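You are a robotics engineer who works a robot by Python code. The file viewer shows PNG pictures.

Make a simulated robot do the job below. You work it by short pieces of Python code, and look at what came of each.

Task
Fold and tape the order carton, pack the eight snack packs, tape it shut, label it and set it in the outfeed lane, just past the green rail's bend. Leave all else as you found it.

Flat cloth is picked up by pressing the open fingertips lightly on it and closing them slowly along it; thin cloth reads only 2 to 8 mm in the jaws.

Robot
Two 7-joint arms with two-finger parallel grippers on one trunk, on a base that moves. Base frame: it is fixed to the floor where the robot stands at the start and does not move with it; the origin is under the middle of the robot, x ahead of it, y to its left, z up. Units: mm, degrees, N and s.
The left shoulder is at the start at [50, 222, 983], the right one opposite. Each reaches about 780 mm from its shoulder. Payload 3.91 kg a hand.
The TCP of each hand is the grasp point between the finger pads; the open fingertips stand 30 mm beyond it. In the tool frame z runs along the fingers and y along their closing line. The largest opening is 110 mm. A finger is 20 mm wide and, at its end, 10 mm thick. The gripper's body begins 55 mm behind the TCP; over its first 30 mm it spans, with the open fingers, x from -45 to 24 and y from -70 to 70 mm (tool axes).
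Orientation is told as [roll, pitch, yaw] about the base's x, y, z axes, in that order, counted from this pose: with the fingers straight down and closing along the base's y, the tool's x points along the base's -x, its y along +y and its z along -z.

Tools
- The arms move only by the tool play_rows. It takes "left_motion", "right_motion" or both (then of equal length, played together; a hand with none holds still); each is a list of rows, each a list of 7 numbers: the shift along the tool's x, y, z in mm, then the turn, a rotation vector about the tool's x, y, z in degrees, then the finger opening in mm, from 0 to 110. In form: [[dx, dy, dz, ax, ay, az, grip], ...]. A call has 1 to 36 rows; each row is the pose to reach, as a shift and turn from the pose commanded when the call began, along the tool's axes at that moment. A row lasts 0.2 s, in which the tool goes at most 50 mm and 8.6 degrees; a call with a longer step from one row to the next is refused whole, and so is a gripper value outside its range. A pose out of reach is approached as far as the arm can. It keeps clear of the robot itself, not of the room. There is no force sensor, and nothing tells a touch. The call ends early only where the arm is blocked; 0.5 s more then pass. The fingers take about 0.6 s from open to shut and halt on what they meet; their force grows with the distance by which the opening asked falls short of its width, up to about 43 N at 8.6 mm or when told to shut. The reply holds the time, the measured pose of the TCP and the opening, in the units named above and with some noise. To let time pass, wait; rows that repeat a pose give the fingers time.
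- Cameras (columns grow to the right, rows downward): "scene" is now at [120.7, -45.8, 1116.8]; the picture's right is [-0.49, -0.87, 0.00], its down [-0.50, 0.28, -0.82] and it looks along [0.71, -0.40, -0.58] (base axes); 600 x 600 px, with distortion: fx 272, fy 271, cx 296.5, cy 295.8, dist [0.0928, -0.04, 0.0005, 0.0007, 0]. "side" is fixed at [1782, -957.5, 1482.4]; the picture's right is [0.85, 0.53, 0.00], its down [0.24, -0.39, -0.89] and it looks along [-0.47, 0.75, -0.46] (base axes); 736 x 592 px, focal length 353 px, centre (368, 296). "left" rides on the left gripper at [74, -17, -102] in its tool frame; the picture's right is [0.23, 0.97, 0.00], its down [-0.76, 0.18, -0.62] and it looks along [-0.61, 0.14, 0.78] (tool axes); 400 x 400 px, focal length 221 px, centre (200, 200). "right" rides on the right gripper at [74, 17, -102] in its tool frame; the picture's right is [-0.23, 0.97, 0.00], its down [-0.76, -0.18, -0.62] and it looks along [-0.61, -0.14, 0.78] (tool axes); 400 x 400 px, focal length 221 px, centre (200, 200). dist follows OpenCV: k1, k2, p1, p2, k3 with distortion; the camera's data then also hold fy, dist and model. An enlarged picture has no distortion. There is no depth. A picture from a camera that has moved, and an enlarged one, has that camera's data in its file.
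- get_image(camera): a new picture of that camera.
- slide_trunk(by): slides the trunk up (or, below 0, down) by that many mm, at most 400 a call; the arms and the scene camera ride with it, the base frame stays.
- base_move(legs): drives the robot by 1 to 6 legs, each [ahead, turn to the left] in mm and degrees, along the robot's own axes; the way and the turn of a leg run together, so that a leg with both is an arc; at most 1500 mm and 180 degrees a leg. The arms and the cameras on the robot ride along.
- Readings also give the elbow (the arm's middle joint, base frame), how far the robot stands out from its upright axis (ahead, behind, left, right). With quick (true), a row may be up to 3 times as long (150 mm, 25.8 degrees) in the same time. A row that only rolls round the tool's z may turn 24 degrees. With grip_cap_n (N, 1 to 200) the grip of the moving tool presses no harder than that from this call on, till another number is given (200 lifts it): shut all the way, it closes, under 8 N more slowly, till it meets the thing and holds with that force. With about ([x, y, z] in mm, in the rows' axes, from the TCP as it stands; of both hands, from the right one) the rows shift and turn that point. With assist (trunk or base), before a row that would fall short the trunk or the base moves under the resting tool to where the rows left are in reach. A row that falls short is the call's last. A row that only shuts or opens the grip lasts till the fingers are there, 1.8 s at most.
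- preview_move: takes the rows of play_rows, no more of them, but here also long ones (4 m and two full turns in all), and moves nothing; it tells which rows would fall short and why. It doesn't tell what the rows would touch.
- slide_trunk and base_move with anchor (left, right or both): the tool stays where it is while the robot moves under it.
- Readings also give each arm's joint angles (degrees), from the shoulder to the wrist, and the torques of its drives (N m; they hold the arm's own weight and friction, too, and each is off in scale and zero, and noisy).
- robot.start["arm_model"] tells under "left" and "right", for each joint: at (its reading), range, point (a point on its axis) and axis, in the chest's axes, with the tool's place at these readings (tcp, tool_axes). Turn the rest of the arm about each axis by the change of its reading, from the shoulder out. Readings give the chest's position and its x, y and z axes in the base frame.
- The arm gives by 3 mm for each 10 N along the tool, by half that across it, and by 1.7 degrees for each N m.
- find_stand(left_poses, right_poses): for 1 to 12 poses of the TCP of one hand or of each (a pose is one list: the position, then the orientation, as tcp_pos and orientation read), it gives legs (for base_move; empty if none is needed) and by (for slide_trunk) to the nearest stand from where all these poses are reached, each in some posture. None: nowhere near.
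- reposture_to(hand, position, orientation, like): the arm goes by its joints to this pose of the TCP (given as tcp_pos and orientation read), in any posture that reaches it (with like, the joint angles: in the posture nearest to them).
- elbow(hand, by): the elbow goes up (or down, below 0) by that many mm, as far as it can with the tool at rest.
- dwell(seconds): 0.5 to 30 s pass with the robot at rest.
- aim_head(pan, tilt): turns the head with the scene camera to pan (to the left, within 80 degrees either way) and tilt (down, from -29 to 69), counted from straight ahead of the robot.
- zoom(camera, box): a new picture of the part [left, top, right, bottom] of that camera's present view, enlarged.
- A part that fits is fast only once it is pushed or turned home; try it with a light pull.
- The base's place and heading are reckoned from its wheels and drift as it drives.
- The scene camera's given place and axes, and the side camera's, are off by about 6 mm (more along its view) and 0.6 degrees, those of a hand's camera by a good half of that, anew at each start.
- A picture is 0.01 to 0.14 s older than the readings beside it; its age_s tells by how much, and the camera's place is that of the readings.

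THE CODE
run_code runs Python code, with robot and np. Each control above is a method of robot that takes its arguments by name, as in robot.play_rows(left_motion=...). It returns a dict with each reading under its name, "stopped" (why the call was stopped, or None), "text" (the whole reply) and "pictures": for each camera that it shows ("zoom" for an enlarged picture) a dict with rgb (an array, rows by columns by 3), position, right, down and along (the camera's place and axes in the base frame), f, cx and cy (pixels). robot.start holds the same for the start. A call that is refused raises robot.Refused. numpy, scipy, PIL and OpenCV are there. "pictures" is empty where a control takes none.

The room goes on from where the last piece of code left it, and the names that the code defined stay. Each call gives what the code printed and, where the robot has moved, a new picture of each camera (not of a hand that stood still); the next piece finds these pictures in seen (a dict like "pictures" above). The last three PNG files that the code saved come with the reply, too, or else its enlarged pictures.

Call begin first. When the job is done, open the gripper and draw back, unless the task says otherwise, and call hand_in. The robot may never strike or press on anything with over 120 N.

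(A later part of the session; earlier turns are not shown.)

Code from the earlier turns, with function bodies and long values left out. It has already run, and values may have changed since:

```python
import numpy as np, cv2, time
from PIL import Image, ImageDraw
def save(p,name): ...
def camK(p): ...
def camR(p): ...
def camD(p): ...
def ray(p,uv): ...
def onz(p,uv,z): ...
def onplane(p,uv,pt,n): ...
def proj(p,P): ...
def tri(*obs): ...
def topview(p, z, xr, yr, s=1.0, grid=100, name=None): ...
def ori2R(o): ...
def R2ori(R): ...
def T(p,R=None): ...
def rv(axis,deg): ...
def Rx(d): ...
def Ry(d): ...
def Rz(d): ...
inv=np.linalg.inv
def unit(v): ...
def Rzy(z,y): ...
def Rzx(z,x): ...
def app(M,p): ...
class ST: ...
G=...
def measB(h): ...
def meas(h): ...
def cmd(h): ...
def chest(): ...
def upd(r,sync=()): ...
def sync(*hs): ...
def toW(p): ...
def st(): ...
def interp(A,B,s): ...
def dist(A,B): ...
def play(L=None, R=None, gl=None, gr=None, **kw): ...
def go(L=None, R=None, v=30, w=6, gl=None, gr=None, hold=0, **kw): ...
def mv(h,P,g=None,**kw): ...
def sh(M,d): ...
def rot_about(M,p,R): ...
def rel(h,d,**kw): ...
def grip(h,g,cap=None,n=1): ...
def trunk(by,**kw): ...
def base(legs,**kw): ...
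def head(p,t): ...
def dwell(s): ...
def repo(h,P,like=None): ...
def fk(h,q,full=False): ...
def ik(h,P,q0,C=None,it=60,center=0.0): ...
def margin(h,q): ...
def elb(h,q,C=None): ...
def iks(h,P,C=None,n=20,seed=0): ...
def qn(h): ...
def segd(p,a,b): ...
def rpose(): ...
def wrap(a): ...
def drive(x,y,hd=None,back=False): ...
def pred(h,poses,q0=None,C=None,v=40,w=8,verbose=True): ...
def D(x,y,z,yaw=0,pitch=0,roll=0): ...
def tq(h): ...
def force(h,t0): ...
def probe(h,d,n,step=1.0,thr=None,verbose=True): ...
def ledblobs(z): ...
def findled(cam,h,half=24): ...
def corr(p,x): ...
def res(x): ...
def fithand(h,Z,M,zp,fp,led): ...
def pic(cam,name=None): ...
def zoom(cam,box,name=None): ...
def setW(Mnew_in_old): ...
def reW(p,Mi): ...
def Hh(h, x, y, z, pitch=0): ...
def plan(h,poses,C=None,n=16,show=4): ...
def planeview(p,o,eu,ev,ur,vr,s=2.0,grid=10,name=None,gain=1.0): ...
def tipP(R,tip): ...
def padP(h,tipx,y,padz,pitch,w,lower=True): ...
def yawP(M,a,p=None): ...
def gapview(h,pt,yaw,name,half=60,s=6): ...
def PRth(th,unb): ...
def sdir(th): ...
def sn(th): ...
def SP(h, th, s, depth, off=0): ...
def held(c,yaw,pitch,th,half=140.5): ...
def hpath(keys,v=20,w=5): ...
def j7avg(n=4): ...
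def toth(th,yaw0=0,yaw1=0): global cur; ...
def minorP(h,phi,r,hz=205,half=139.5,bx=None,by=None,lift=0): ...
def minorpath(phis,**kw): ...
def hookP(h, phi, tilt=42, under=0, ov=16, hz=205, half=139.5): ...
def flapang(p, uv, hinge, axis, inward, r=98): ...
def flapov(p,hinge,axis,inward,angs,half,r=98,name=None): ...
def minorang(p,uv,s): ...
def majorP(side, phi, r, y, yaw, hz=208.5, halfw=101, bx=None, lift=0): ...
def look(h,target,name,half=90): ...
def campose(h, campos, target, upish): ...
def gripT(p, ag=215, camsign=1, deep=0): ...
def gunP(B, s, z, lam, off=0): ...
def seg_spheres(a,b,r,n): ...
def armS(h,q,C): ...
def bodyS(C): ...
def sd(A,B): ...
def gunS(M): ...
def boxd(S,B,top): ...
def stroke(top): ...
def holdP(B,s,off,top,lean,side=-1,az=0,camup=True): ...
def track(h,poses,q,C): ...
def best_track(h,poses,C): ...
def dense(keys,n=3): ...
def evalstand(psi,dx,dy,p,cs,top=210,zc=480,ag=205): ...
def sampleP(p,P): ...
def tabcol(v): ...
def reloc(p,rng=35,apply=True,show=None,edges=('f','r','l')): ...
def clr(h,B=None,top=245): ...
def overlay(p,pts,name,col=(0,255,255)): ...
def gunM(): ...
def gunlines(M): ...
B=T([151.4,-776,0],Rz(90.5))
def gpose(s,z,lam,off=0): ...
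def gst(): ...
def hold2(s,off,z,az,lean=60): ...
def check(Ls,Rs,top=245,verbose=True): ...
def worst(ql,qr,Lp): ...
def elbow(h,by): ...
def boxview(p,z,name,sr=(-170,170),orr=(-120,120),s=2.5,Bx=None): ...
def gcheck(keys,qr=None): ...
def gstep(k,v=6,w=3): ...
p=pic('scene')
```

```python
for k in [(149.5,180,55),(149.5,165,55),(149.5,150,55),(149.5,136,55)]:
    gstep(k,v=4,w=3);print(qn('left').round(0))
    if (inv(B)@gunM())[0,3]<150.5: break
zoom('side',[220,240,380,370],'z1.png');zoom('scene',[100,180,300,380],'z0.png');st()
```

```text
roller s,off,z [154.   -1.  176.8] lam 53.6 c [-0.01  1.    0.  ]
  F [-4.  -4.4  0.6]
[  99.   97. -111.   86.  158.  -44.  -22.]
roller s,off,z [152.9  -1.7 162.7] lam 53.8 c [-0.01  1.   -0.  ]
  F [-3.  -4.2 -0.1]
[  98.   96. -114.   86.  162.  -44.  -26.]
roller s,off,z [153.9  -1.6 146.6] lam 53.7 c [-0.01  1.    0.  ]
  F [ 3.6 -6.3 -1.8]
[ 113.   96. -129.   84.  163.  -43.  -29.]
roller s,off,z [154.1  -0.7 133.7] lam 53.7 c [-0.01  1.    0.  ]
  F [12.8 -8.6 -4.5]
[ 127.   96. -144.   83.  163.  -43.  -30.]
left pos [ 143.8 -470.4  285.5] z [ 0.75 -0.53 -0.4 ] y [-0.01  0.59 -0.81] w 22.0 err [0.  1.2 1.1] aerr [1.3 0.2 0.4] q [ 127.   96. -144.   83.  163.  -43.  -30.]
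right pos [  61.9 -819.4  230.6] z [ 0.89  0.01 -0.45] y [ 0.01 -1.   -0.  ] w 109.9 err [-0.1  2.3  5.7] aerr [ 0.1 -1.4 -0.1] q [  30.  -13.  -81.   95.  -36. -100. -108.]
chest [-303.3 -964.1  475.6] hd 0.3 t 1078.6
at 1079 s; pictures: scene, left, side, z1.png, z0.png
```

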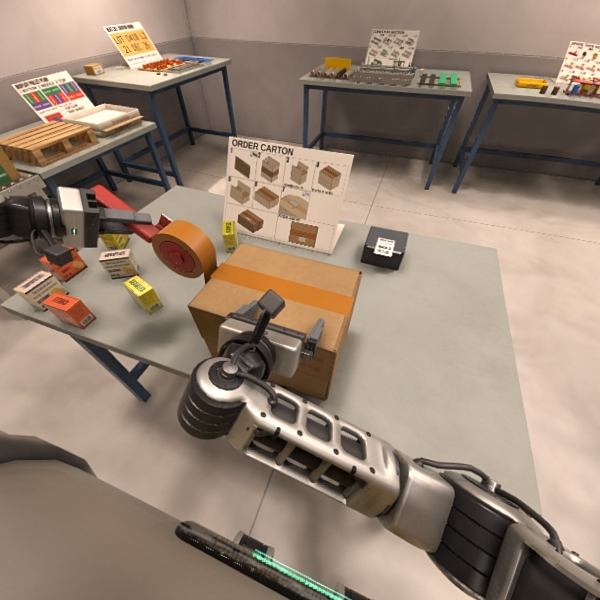

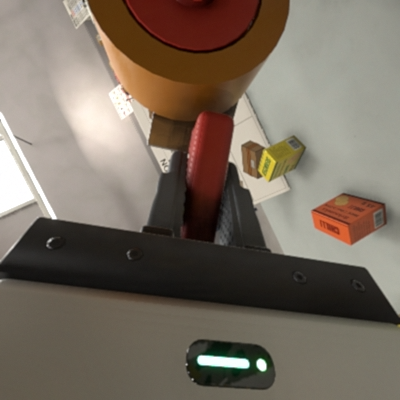

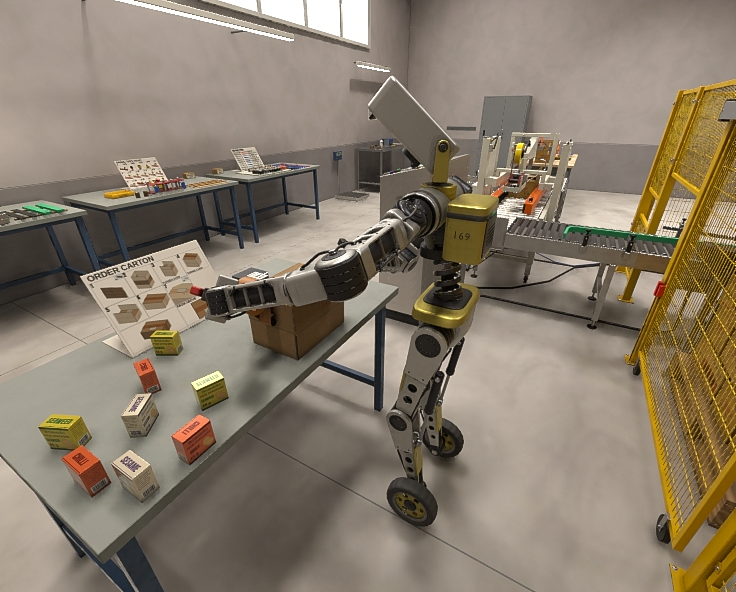

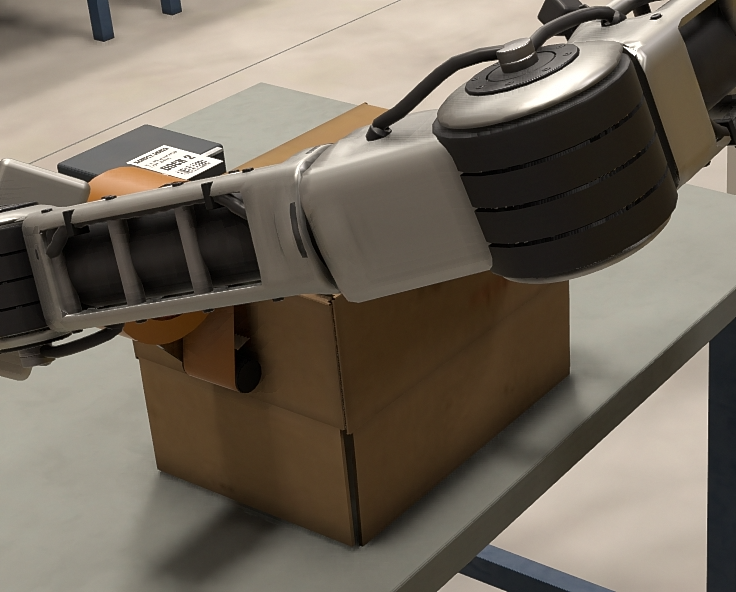

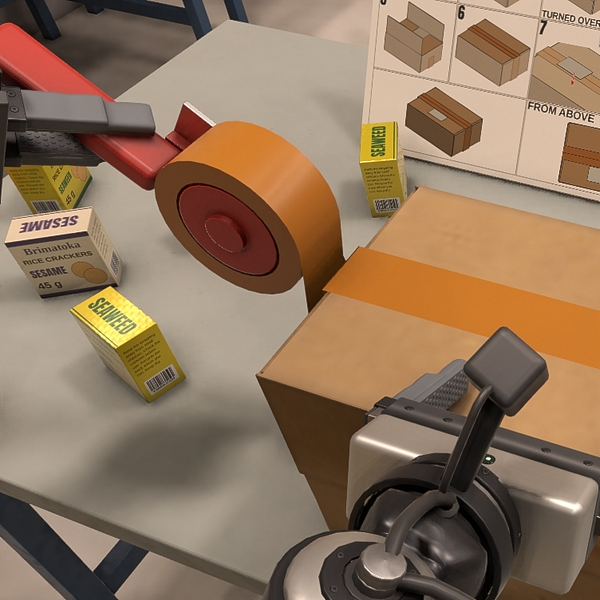

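```python
for k in [(150,135.5,49),(150.5,135.5,44),(151.5,135.5,40)]:
    gstep(k,v=4,w=2);print(qn('left').round(0))
zoom('side',[235,280,315,345],'z1.png')
for k in [(153,135.5,36)]:
    gstep(k,v=4,w=2);print(qn('left').round(0))
zoom('side',[235,280,315,345],'z2.png');zoom('scene',[100,180,300,380],'z0.png');st()
```

```text
roller s,off,z [153.3  -1.8 133.6] lam 48.0 c [-0.01  1.   -0.  ]
  F [11.2 -7.5 -4.1]
[ 123.   99. -135.   91.  147.  -39.  -20.]
roller s,off,z [153.5  -1.7 134.7] lam 43.1 c [-0.01  1.    0.  ]
  F [ 8.4 -8.9 -5. ]
[ 119.  100. -127.   97.  135.  -37.  -10.]
roller s,off,z [155.4  -2.4 136. ] lam 39.3 c [-0.  1. -0.]
  F [ 8.1 -9.2 -5.2]
[ 117.  101. -123.  101.  126.  -36.   -3.]
roller s,off,z [156.6  -0.8 136.4] lam 35.2 c [-0.01  1.   -0.01]
  F [ 5.  -9.4 -6.2]
[ 114.  101. -119.  105.  116.  -35.    5.]
left pos [ 142.7 -524.2  328.5] z [ 0.75 -0.37 -0.54] y [-0.01  0.82 -0.58] w 22.0 err [-1.5  0.7  2.3] aerr [ 0.8 -0.4  0.6] q [ 114.  101. -119.  105.  116.  -35.    5.]
right pos [  61.5 -819.9  230.2] z [ 0.89  0.01 -0.45] y [ 0.01 -1.   -0.  ] w 109.9 err [-0.5  1.9  5.3] aerr [ 0.1 -1.4 -0.1] q [  30.  -13.  -81.   95.  -36. -100. -108.]
chest [-303.6 -962.6  475.4] hd 0.3 t 1083.8
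at 1084 s; pictures: scene, left, side, z1.png, z2.png, z0.png
```

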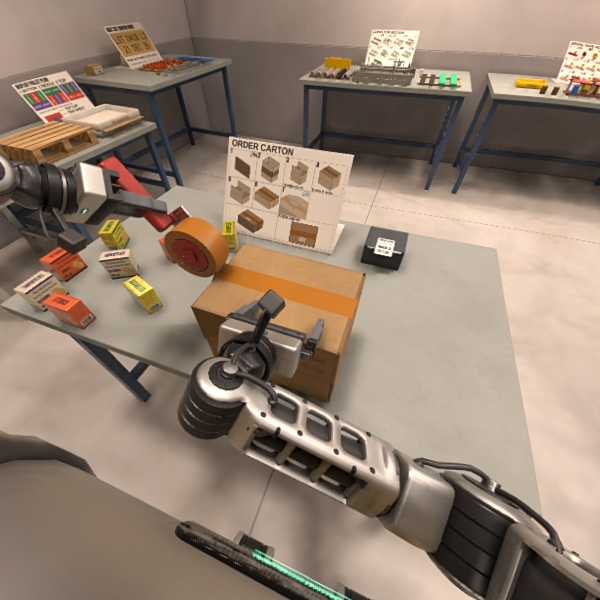

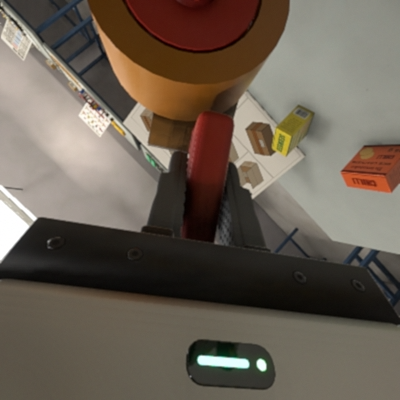

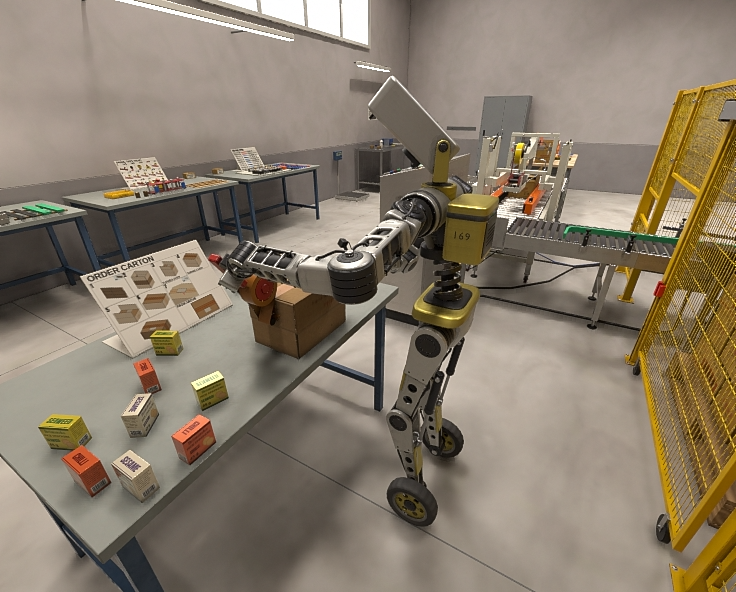

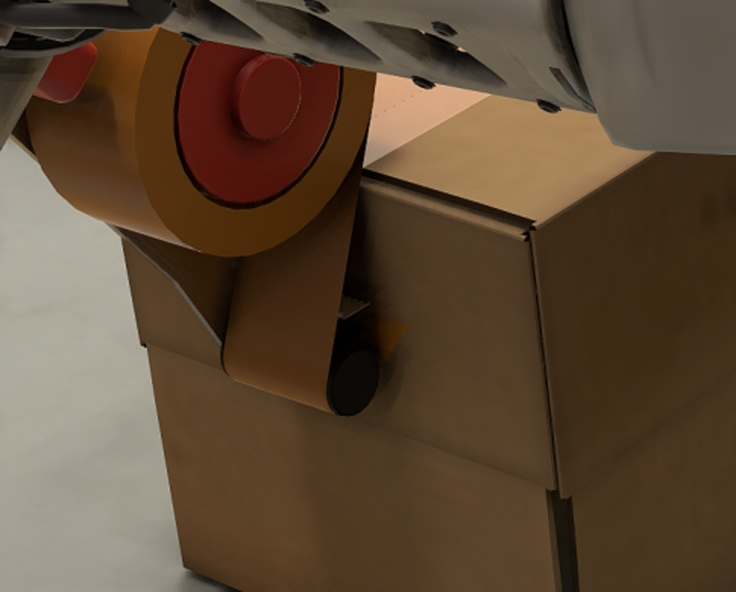

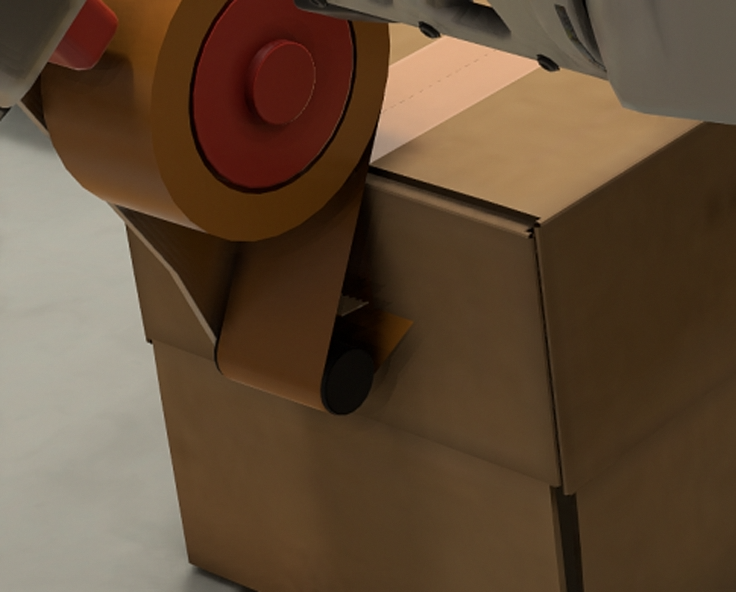

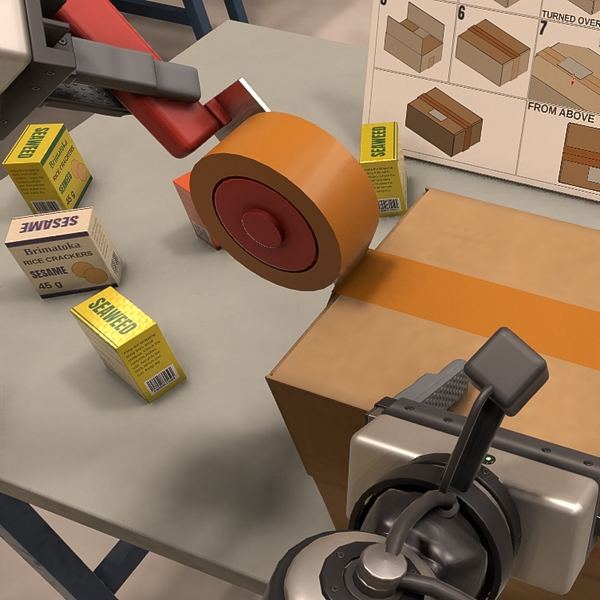

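```python
p=pic('scene');boxview(p,206,'bv.png',sr=(-170,220))
z=zoom('scene',[140,190,280,330])
overlay(z,gunlines(gunM()),'z0.png')
zoom('side',[235,265,315,330],'z2.png');
```

```text
at 1084 s; pictures: bv.png, z0.png, z2.png
```

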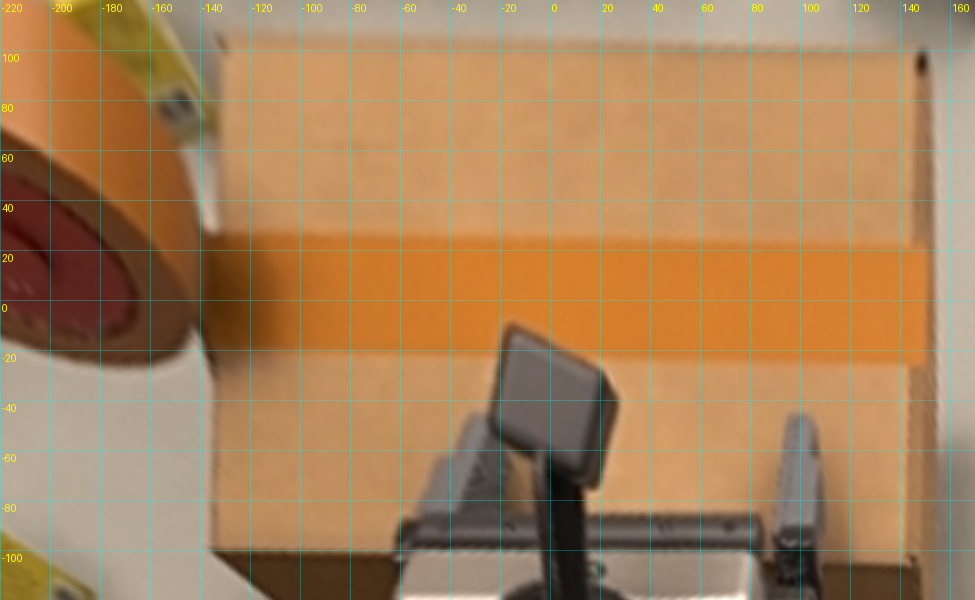

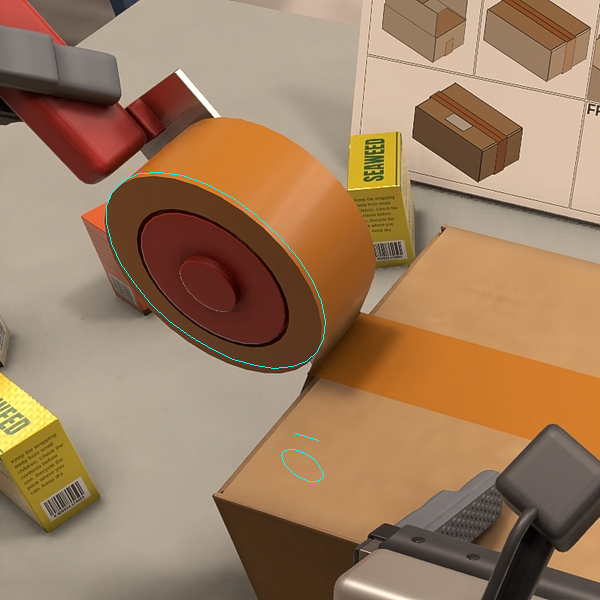

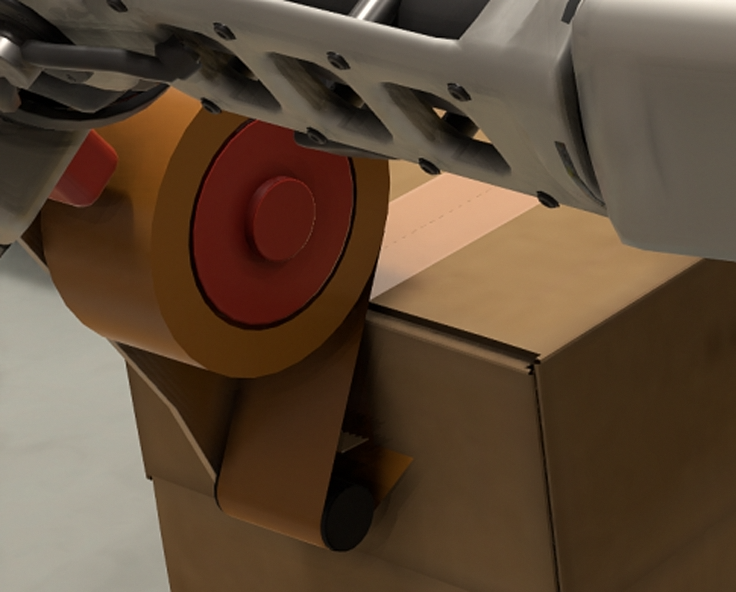

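```python
z=zoom('side',[252,290,296,332],'z2.png')
print(z['rgb'].shape,z['position'],z['along'],z['f'],z['cx'],z['cy'])
G.zs=z
im=z['rgb'].astype(float);im=np.clip((im/255)**0.55*300,0,255).astype(np.uint8);Image.fromarray(im).save('z2.png')
```

```text
(592, 736, 3) [-607.02   18.86  722.4 ] [ 0.48 -0.75 -0.46] 4971.0 1693.0 84.6
(p, uv, pt, n)
at 1084 s; pictures: z2.png
```

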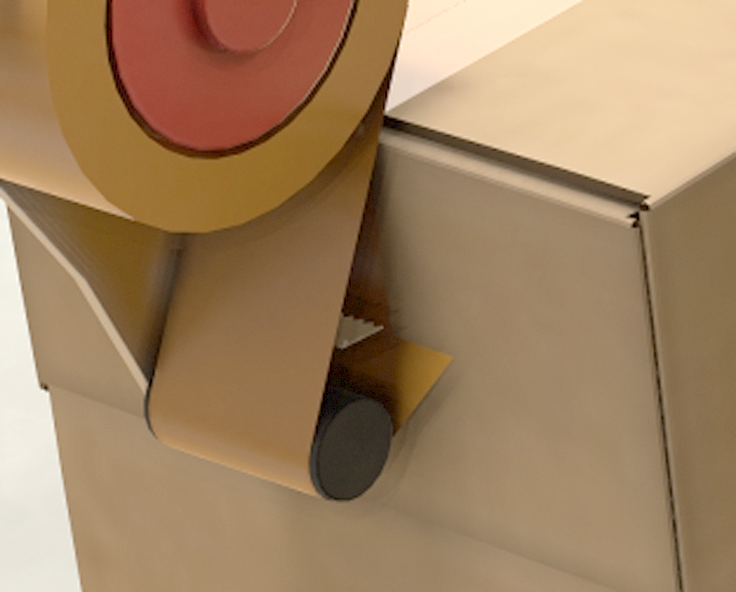

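```python
z=dict(G.zs)
# shift camera so that near-left flap corner matches
Pc=app(B,np.array([[135,101,207.]]))[0]
hit=onplane(z,(648,205),Pc,z['along']);z['position']=z['position']+(Pc-hit);print('shift',Pc-hit)
for nm,q in dict(corner=(135,101,207),tape=(132,20.5,207),roller=(156.6,24,136.4),blade=(141.8,24,160.8),wall72=(133.5,21,134),wall45=(133.5,21,161),crease=(135,101,105),far=(132,-103,105)).items():
    print(nm,proj(z,app(B,np.array([q],float))[0]).round(0))
for nm,uv in dict(roller=(352,445),blade=(383,327),blade2=(345,348),tab=(452,357),tab2=(392,437),tapeedge=(395,335)).items():
    print(nm,[app(inv(B),onplane(z,uv,app(B,np.array([[0,c,0.]]))[0],B[:3,1])[None])[0].round(1) for c in (21,27,33)])
```

```text
shift [-24.57  -8.83 -11.31]
corner [648. 205.]
tape [382. 105.]
roller [351. 435.]
blade [387. 311.]
wall72 [419. 395.]
wall45 [404. 291.]
crease [693. 612.]
far [ 63. 354.]
roller [array([154.3,  21. , 131.7]), array([159.4,  27. , 136.3]), array([164.4,  33. , 140.9])]
blade [array([140.9,  21. , 155.4]), array([146.1,  27. , 159.8]), array([151.3,  33. , 164.2])]
blade2 [array([152.3,  21. , 155.7]), array([157.4,  27. , 160.1]), array([162.5,  33. , 164.5])]
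tab [array([122.4,  21. , 138.4]), array([127.7,  27. , 143. ]), array([133.1,  33. , 147.5])]
tab2 [array([142.8,  21. , 127.8]), array([147.9,  27. , 132.4]), array([153.1,  33. , 137.1])]
tapeedge [array([137.9,  21. , 151.8]), array([143.1,  27. , 156.3]), array([148.3,  33. , 160.7])]
at 1084 s; pictures: none, as the robot has not moved
```

```python
def sz(name,box=(240,280,304,336)):
    z=zoom('side',box);im=z['rgb'].astype(float);Image.fromarray(np.clip((im/255)**0.6*290,0,255).astype(np.uint8)).save(name);return z
G.t0=tq('left')
gstep((160,136,44),v=4,w=2);sz('z1.png')
gstep((170,136,48),v=4,w=2);sz('z2.png');
```

```text
roller s,off,z [156.9  -1.4 136.4] lam 44.1 c [-0.01  1.    0.  ]
  F [5.  6.2 2.4]
roller s,off,z [166.7   1.1 136.9] lam 48.0 c [-0.01  1.    0.  ]
  F [5.6 5.9 2.9]
at 1088 s; pictures: scene, left, side, z1.png, z2.png
```

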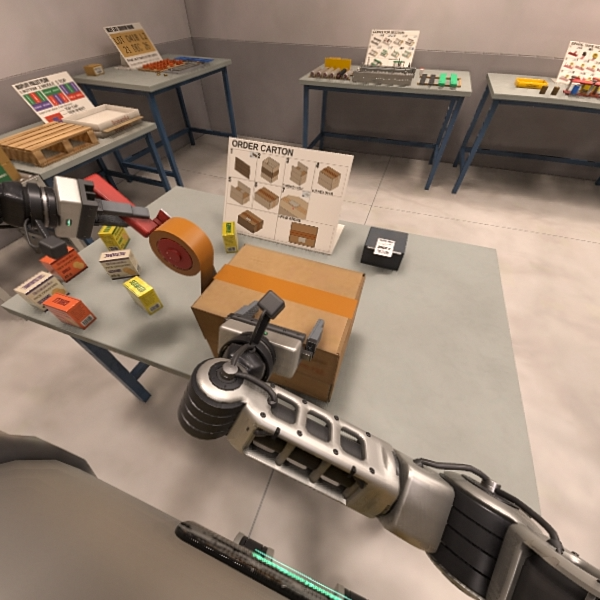

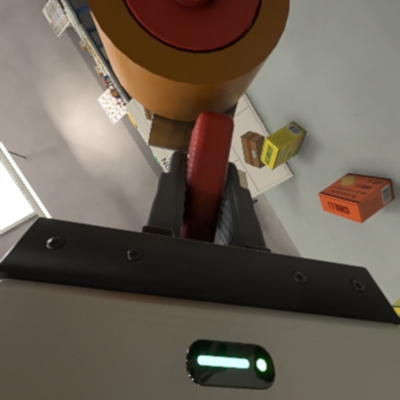

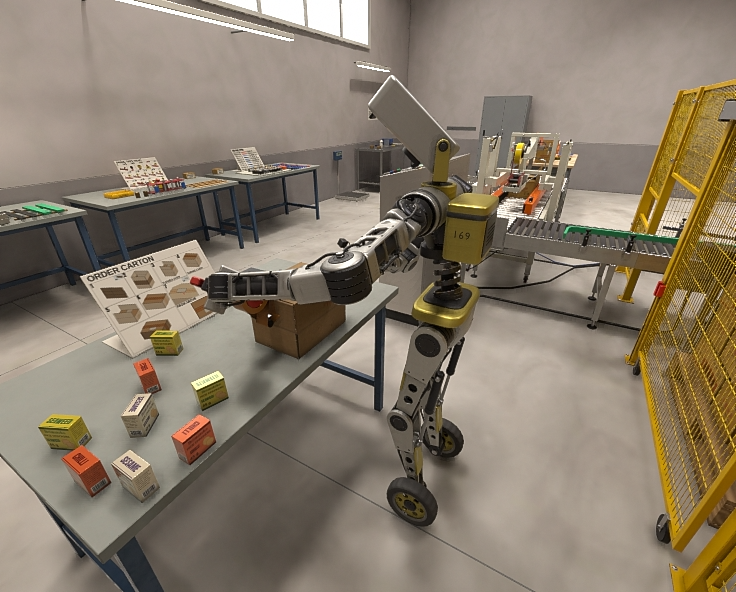

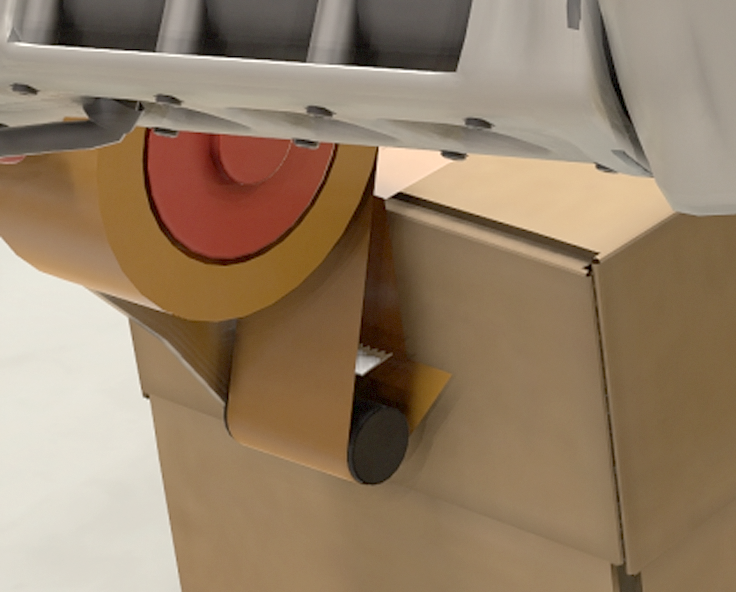

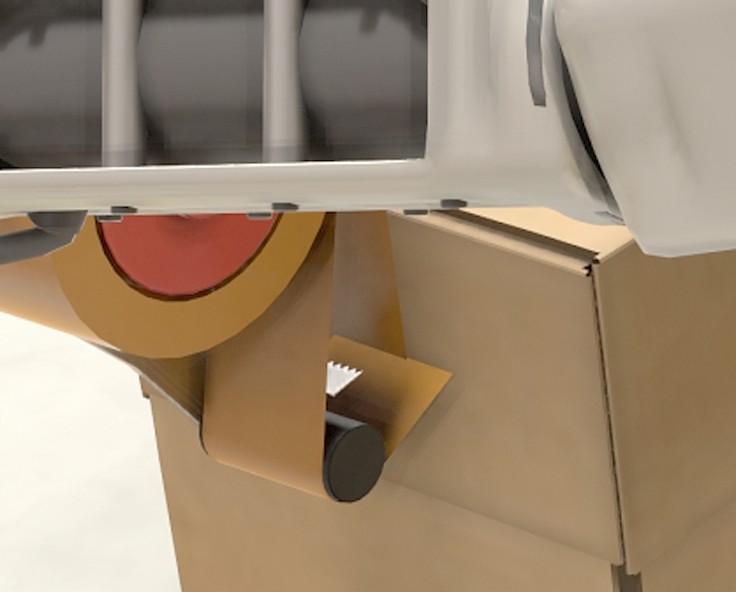

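```python
gstep((152,146,50),v=4,w=2)
G.t0=tq('left')
gstep((146,147,50),v=3,w=2)
gstep((143.5,147.5,47),v=3,w=2);sz('z0.png')
gstep((143.5,147.5,43),v=3,w=2);sz('z1.png')
gstep((144,148,40),v=3,w=1.5);sz('z2.png');
```

```text
roller s,off,z [149.1  -1.3 144.8] lam 49.7 c [-0.  1. -0.]
  F [4.1 6.5 2.9]
roller s,off,z [145.9   0.  145.5] lam 49.4 c [-0.01  1.   -0.  ]
  F [-0.8 -3.1  0.3]
roller s,off,z [144.8  -0.7 144.6] lam 46.0 c [-0.01  1.   -0.  ]
  F [-3.4 -3.2  1.3]
roller s,off,z [146.6  -0.9 146. ] lam 42.2 c [-0.01  1.    0.  ]
  F [-6.2 -3.4  2.6]
roller s,off,z [147.3  -1.  144.8] lam 39.0 c [-0.01  1.   -0.  ]
  F [-6.1 -4.3  1.6]
at 1094 s; pictures: scene, left, side, z0.png, z1.png, z2.png
```

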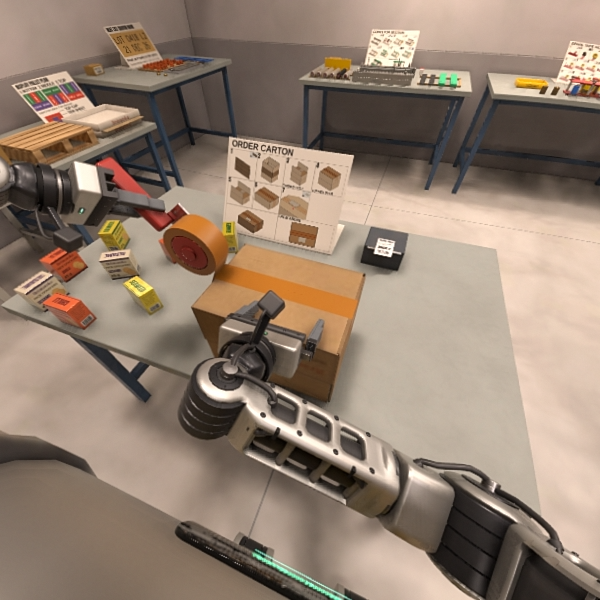

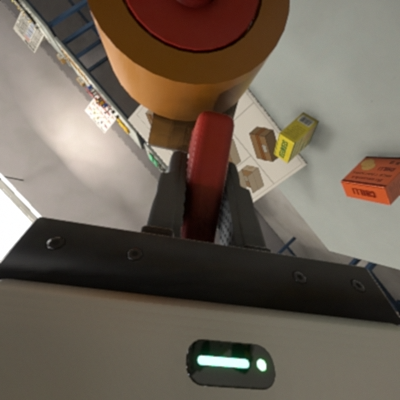

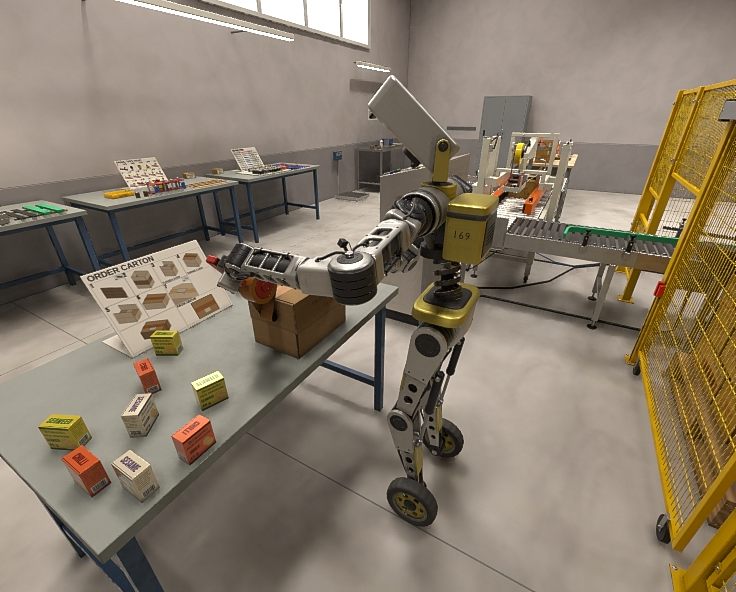

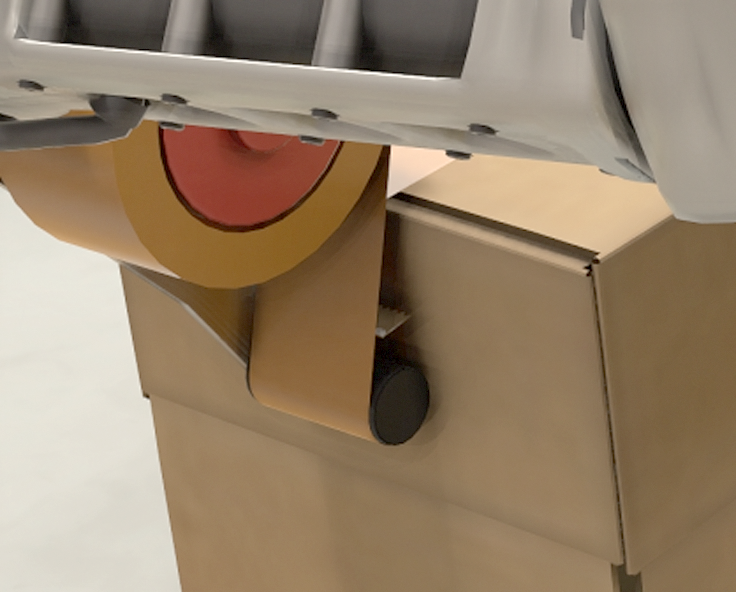

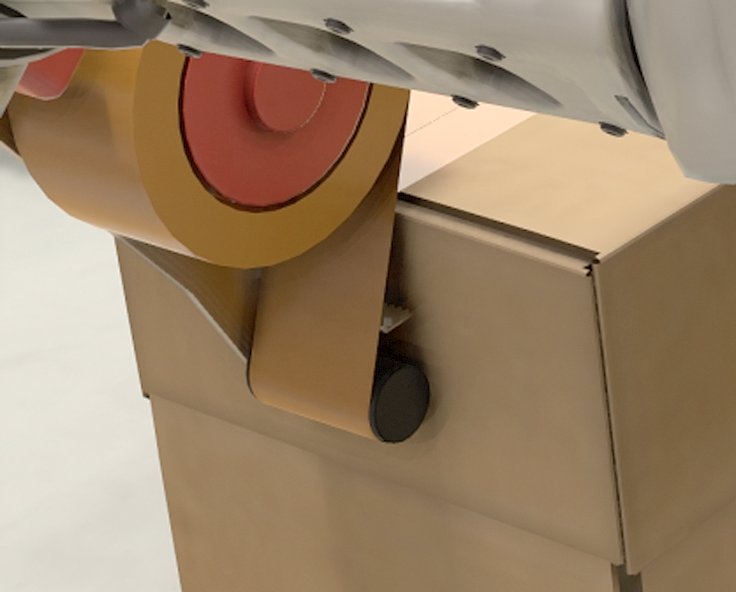

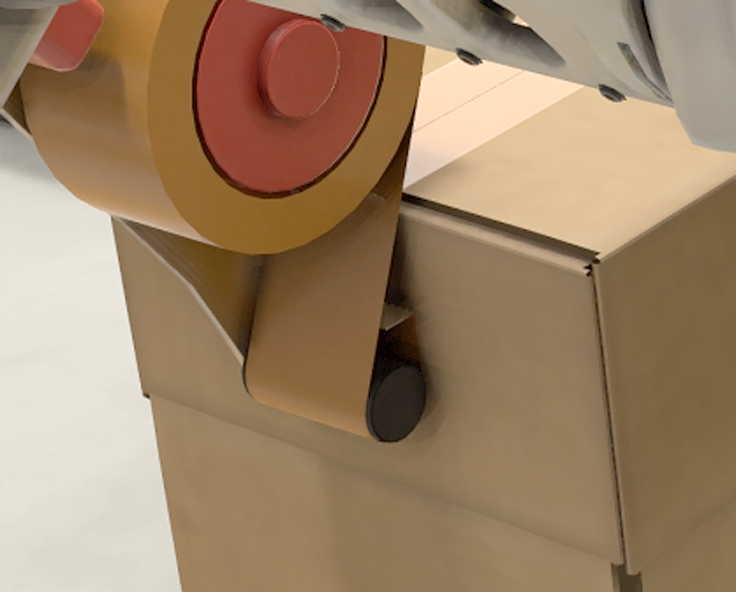

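```python
gstep((153,147,41),v=3,w=1.5);sz('z0.png')
gstep((163,147,44),v=3,w=1.5);sz('z1.png');
```

```text
roller s,off,z [150.1   0.  147.9] lam 41.2 c [-0.01  1.    0.  ]
  F [-1.9  0.7  1.1]
roller s,off,z [160.8   0.2 146.6] lam 44.2 c [-0.  1.  0.]
  F [ 0.4 -0.4 -0.2]
at 1097 s; pictures: scene, left, side, z0.png, z1.png
```

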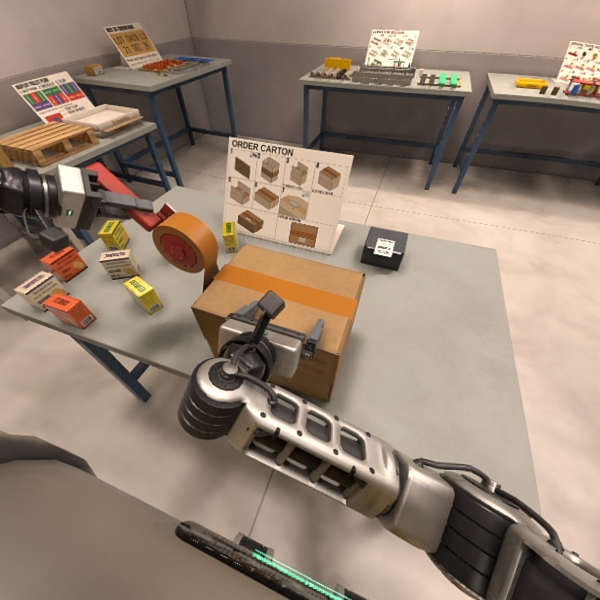

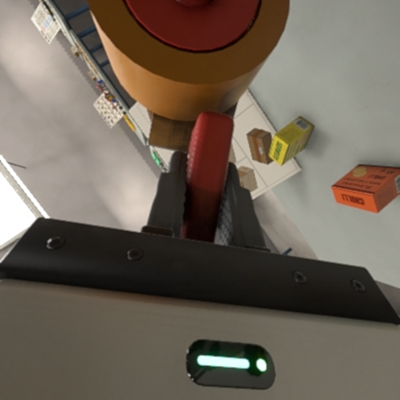

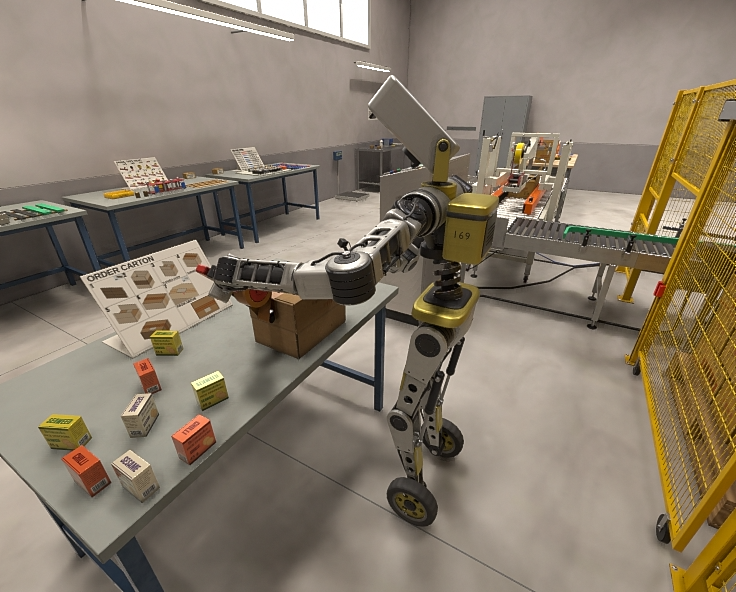

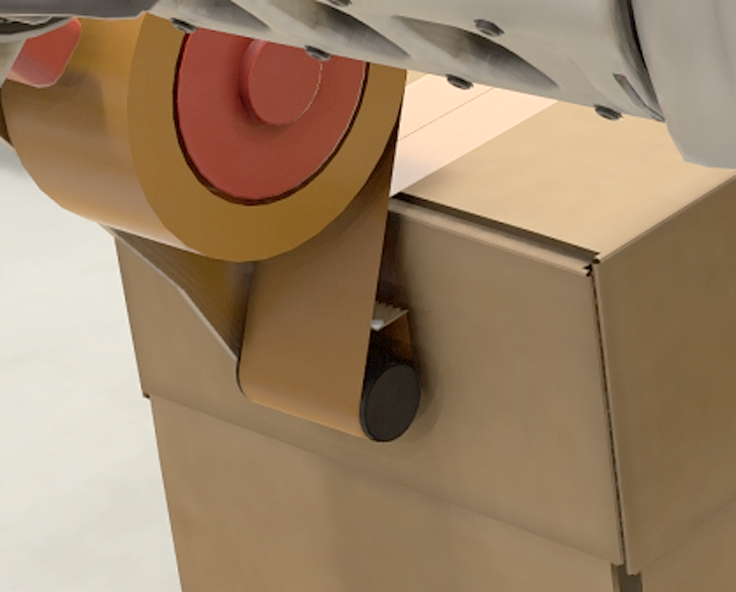

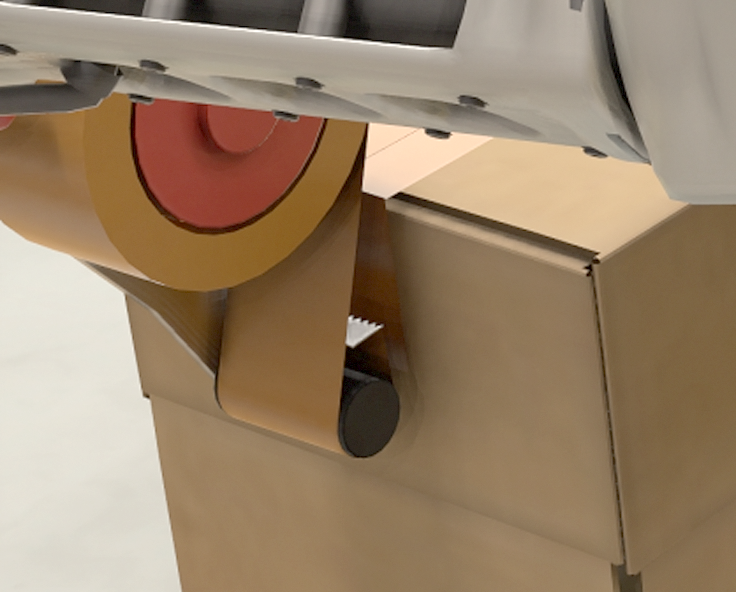

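```python
gstep((190,160,44),v=8,w=2);sz('z0.png')
gstep((215,260,35),v=15,w=3);sz('z1.png',(235,265,325,355));st()
```

```text
roller s,off,z [186.6   0.3 161.6] lam 44.2 c [-0.  1.  0.]
  F [ 1.1 -0.   0.3]
roller s,off,z [211.6   0.1 261.8] lam 35.1 c [-0.  1. -0.]
  F [ 6.7  0.8 -0.2]
left pos [ 143.1 -469.4  454.1] z [ 0.75 -0.37 -0.55] y [-0.01  0.82 -0.57] w 22.0 err [-0.6 -3.2  1.7] aerr [-0.1 -0.1  0.1] q [ 127.   97. -108.   92.  117.  -61.    8.]
right pos [  61.7 -820.   230.2] z [ 0.89  0.01 -0.45] y [ 0.01 -1.   -0.  ] w 109.9 err [-0.3  1.8  5.3] aerr [ 0.1 -1.4 -0.1] q [  29.  -13.  -81.   95.  -36. -100. -108.]
chest [-303.5 -963.9  479.5] hd 0.3 t 1100.1
at 1100 s; pictures: scene, left, side, z0.png, z1.png
```

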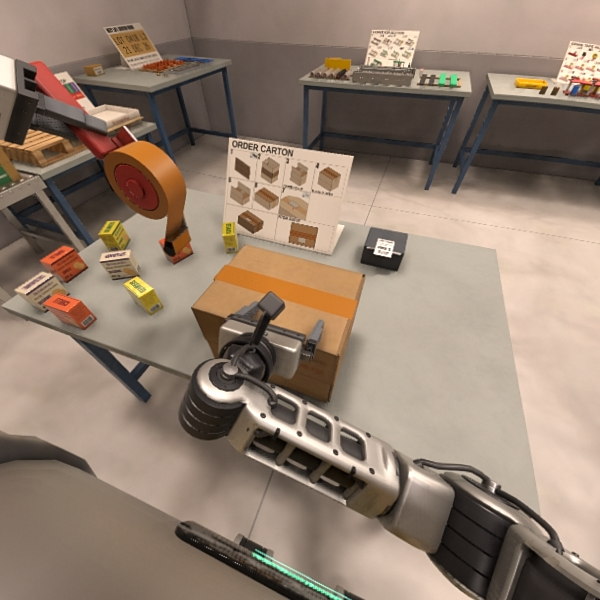

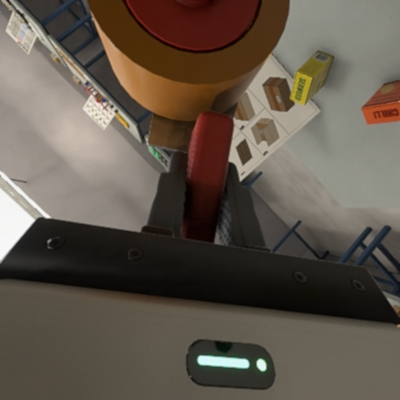

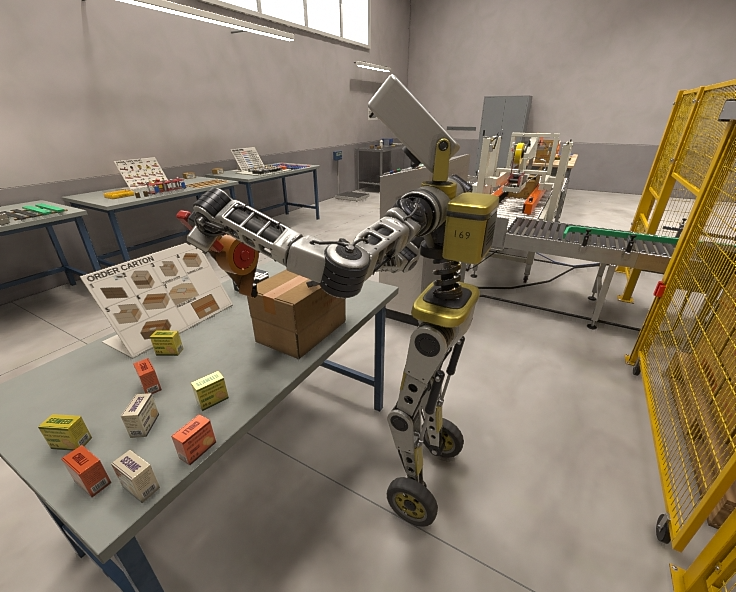

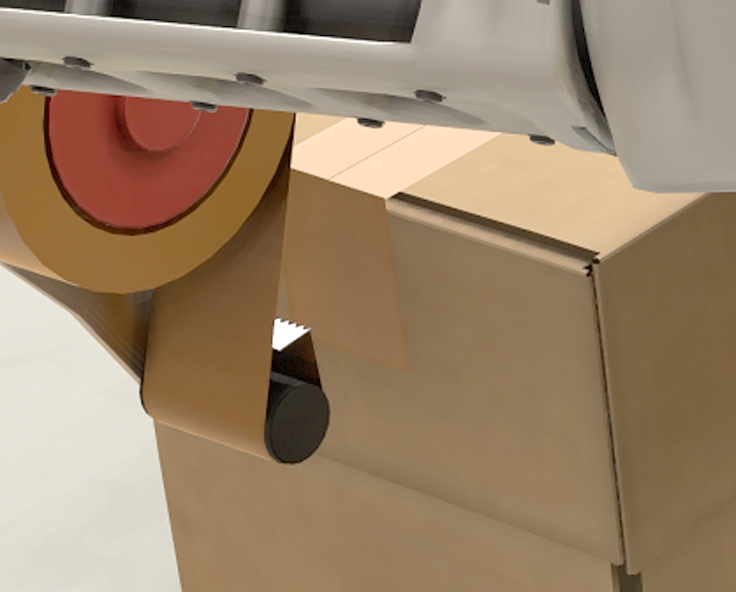

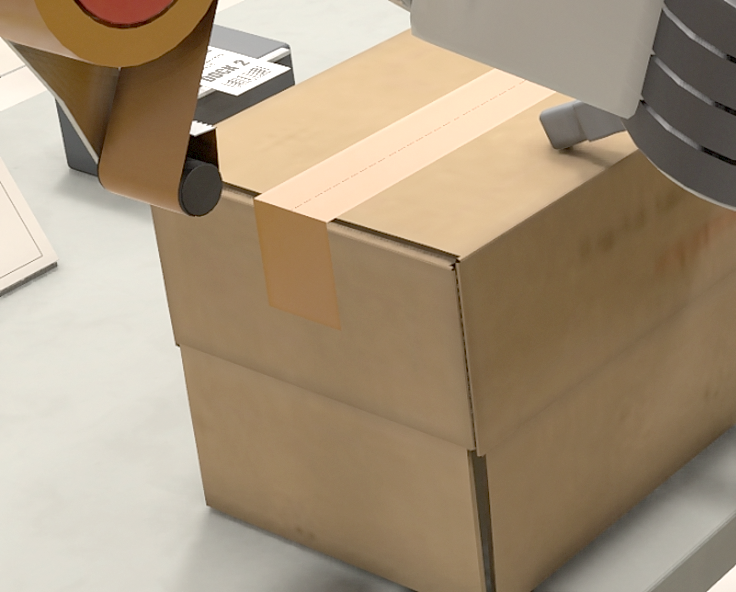

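```python
import linecache, time
mv('right',sh(cmd('right'),[0,0,25]),v=10)
mv('right',sh(cmd('right'),[-60,-60,50]),v=25)
dwell(2)
p=pic('scene');boxview(p,207,'bv.png');sz('z1.png',(235,255,355,365))
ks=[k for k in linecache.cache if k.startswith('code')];print(len(ks),ks[:5],ks[-5:])
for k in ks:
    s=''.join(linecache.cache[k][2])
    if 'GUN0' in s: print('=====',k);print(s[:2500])
```

```text
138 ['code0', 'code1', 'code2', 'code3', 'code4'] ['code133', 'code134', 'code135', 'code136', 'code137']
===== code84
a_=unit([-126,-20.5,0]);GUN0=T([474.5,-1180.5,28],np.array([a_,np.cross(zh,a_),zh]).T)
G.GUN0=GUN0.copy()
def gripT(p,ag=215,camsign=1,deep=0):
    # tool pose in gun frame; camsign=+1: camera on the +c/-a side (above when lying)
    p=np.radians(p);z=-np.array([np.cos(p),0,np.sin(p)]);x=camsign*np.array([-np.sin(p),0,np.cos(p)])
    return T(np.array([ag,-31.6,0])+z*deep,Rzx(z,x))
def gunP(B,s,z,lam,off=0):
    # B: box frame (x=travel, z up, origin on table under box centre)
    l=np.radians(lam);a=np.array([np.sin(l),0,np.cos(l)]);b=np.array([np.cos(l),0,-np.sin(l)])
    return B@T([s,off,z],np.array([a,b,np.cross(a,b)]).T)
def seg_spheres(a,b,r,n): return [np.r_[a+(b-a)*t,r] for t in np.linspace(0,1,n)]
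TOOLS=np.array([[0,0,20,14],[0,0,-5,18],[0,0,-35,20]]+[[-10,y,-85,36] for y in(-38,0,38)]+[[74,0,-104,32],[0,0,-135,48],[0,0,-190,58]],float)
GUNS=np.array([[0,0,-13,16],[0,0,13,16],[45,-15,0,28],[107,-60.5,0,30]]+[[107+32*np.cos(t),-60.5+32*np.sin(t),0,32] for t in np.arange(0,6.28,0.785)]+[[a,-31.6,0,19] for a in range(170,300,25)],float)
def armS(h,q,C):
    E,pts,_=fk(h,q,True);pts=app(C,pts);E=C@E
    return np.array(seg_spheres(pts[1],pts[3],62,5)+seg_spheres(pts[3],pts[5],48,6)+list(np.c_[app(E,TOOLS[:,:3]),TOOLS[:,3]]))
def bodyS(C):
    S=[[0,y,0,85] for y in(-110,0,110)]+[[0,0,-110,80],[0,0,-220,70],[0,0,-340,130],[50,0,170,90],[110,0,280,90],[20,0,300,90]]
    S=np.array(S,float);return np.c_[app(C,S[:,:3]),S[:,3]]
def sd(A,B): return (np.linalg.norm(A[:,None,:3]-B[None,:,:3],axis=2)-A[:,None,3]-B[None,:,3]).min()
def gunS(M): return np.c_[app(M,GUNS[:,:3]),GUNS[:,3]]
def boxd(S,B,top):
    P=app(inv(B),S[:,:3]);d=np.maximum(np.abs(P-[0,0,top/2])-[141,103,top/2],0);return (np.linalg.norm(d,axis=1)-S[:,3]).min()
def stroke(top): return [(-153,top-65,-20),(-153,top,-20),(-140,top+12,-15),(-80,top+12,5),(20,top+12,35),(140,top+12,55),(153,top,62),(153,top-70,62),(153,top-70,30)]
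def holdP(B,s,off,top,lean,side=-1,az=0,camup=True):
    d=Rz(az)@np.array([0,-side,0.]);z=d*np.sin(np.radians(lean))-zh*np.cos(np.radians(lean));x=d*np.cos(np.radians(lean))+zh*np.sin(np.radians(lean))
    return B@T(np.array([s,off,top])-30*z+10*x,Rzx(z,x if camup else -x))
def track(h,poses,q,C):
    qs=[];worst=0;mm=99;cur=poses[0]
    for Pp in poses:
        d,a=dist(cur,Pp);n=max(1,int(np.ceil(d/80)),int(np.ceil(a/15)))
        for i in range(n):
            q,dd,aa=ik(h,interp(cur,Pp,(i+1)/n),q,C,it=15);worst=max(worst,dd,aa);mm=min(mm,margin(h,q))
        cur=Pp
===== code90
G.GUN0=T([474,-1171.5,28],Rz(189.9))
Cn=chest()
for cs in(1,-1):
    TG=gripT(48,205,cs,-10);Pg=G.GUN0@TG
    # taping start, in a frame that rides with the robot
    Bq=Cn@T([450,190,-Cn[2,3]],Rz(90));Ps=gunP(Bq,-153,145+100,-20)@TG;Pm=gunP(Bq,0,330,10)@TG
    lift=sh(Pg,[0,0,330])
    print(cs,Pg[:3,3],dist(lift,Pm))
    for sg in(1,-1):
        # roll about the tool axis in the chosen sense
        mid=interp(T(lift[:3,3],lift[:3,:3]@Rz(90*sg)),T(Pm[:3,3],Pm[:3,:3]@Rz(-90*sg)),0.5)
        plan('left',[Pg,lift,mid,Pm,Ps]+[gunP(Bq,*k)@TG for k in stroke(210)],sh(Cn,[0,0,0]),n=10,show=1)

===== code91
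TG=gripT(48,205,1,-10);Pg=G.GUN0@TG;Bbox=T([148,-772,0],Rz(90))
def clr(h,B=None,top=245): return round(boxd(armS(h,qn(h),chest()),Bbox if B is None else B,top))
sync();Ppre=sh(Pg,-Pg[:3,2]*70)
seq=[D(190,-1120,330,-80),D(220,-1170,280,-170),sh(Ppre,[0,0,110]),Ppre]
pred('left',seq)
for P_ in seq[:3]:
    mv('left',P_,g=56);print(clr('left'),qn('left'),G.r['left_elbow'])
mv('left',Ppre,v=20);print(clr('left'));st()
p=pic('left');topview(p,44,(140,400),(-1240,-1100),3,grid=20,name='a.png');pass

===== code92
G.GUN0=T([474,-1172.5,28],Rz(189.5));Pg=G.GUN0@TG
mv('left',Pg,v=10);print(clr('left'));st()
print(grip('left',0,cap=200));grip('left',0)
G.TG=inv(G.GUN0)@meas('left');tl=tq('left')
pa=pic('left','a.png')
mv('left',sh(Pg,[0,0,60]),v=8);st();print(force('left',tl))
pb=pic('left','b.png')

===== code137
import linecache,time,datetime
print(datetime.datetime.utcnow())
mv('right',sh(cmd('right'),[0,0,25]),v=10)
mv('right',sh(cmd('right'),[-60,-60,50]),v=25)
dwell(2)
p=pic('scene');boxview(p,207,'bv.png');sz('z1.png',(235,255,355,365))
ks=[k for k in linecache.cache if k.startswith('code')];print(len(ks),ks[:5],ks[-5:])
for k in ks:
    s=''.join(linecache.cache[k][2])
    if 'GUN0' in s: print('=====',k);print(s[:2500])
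at 1105 s; pictures: scene, right, side, bv.png, z1.png
```

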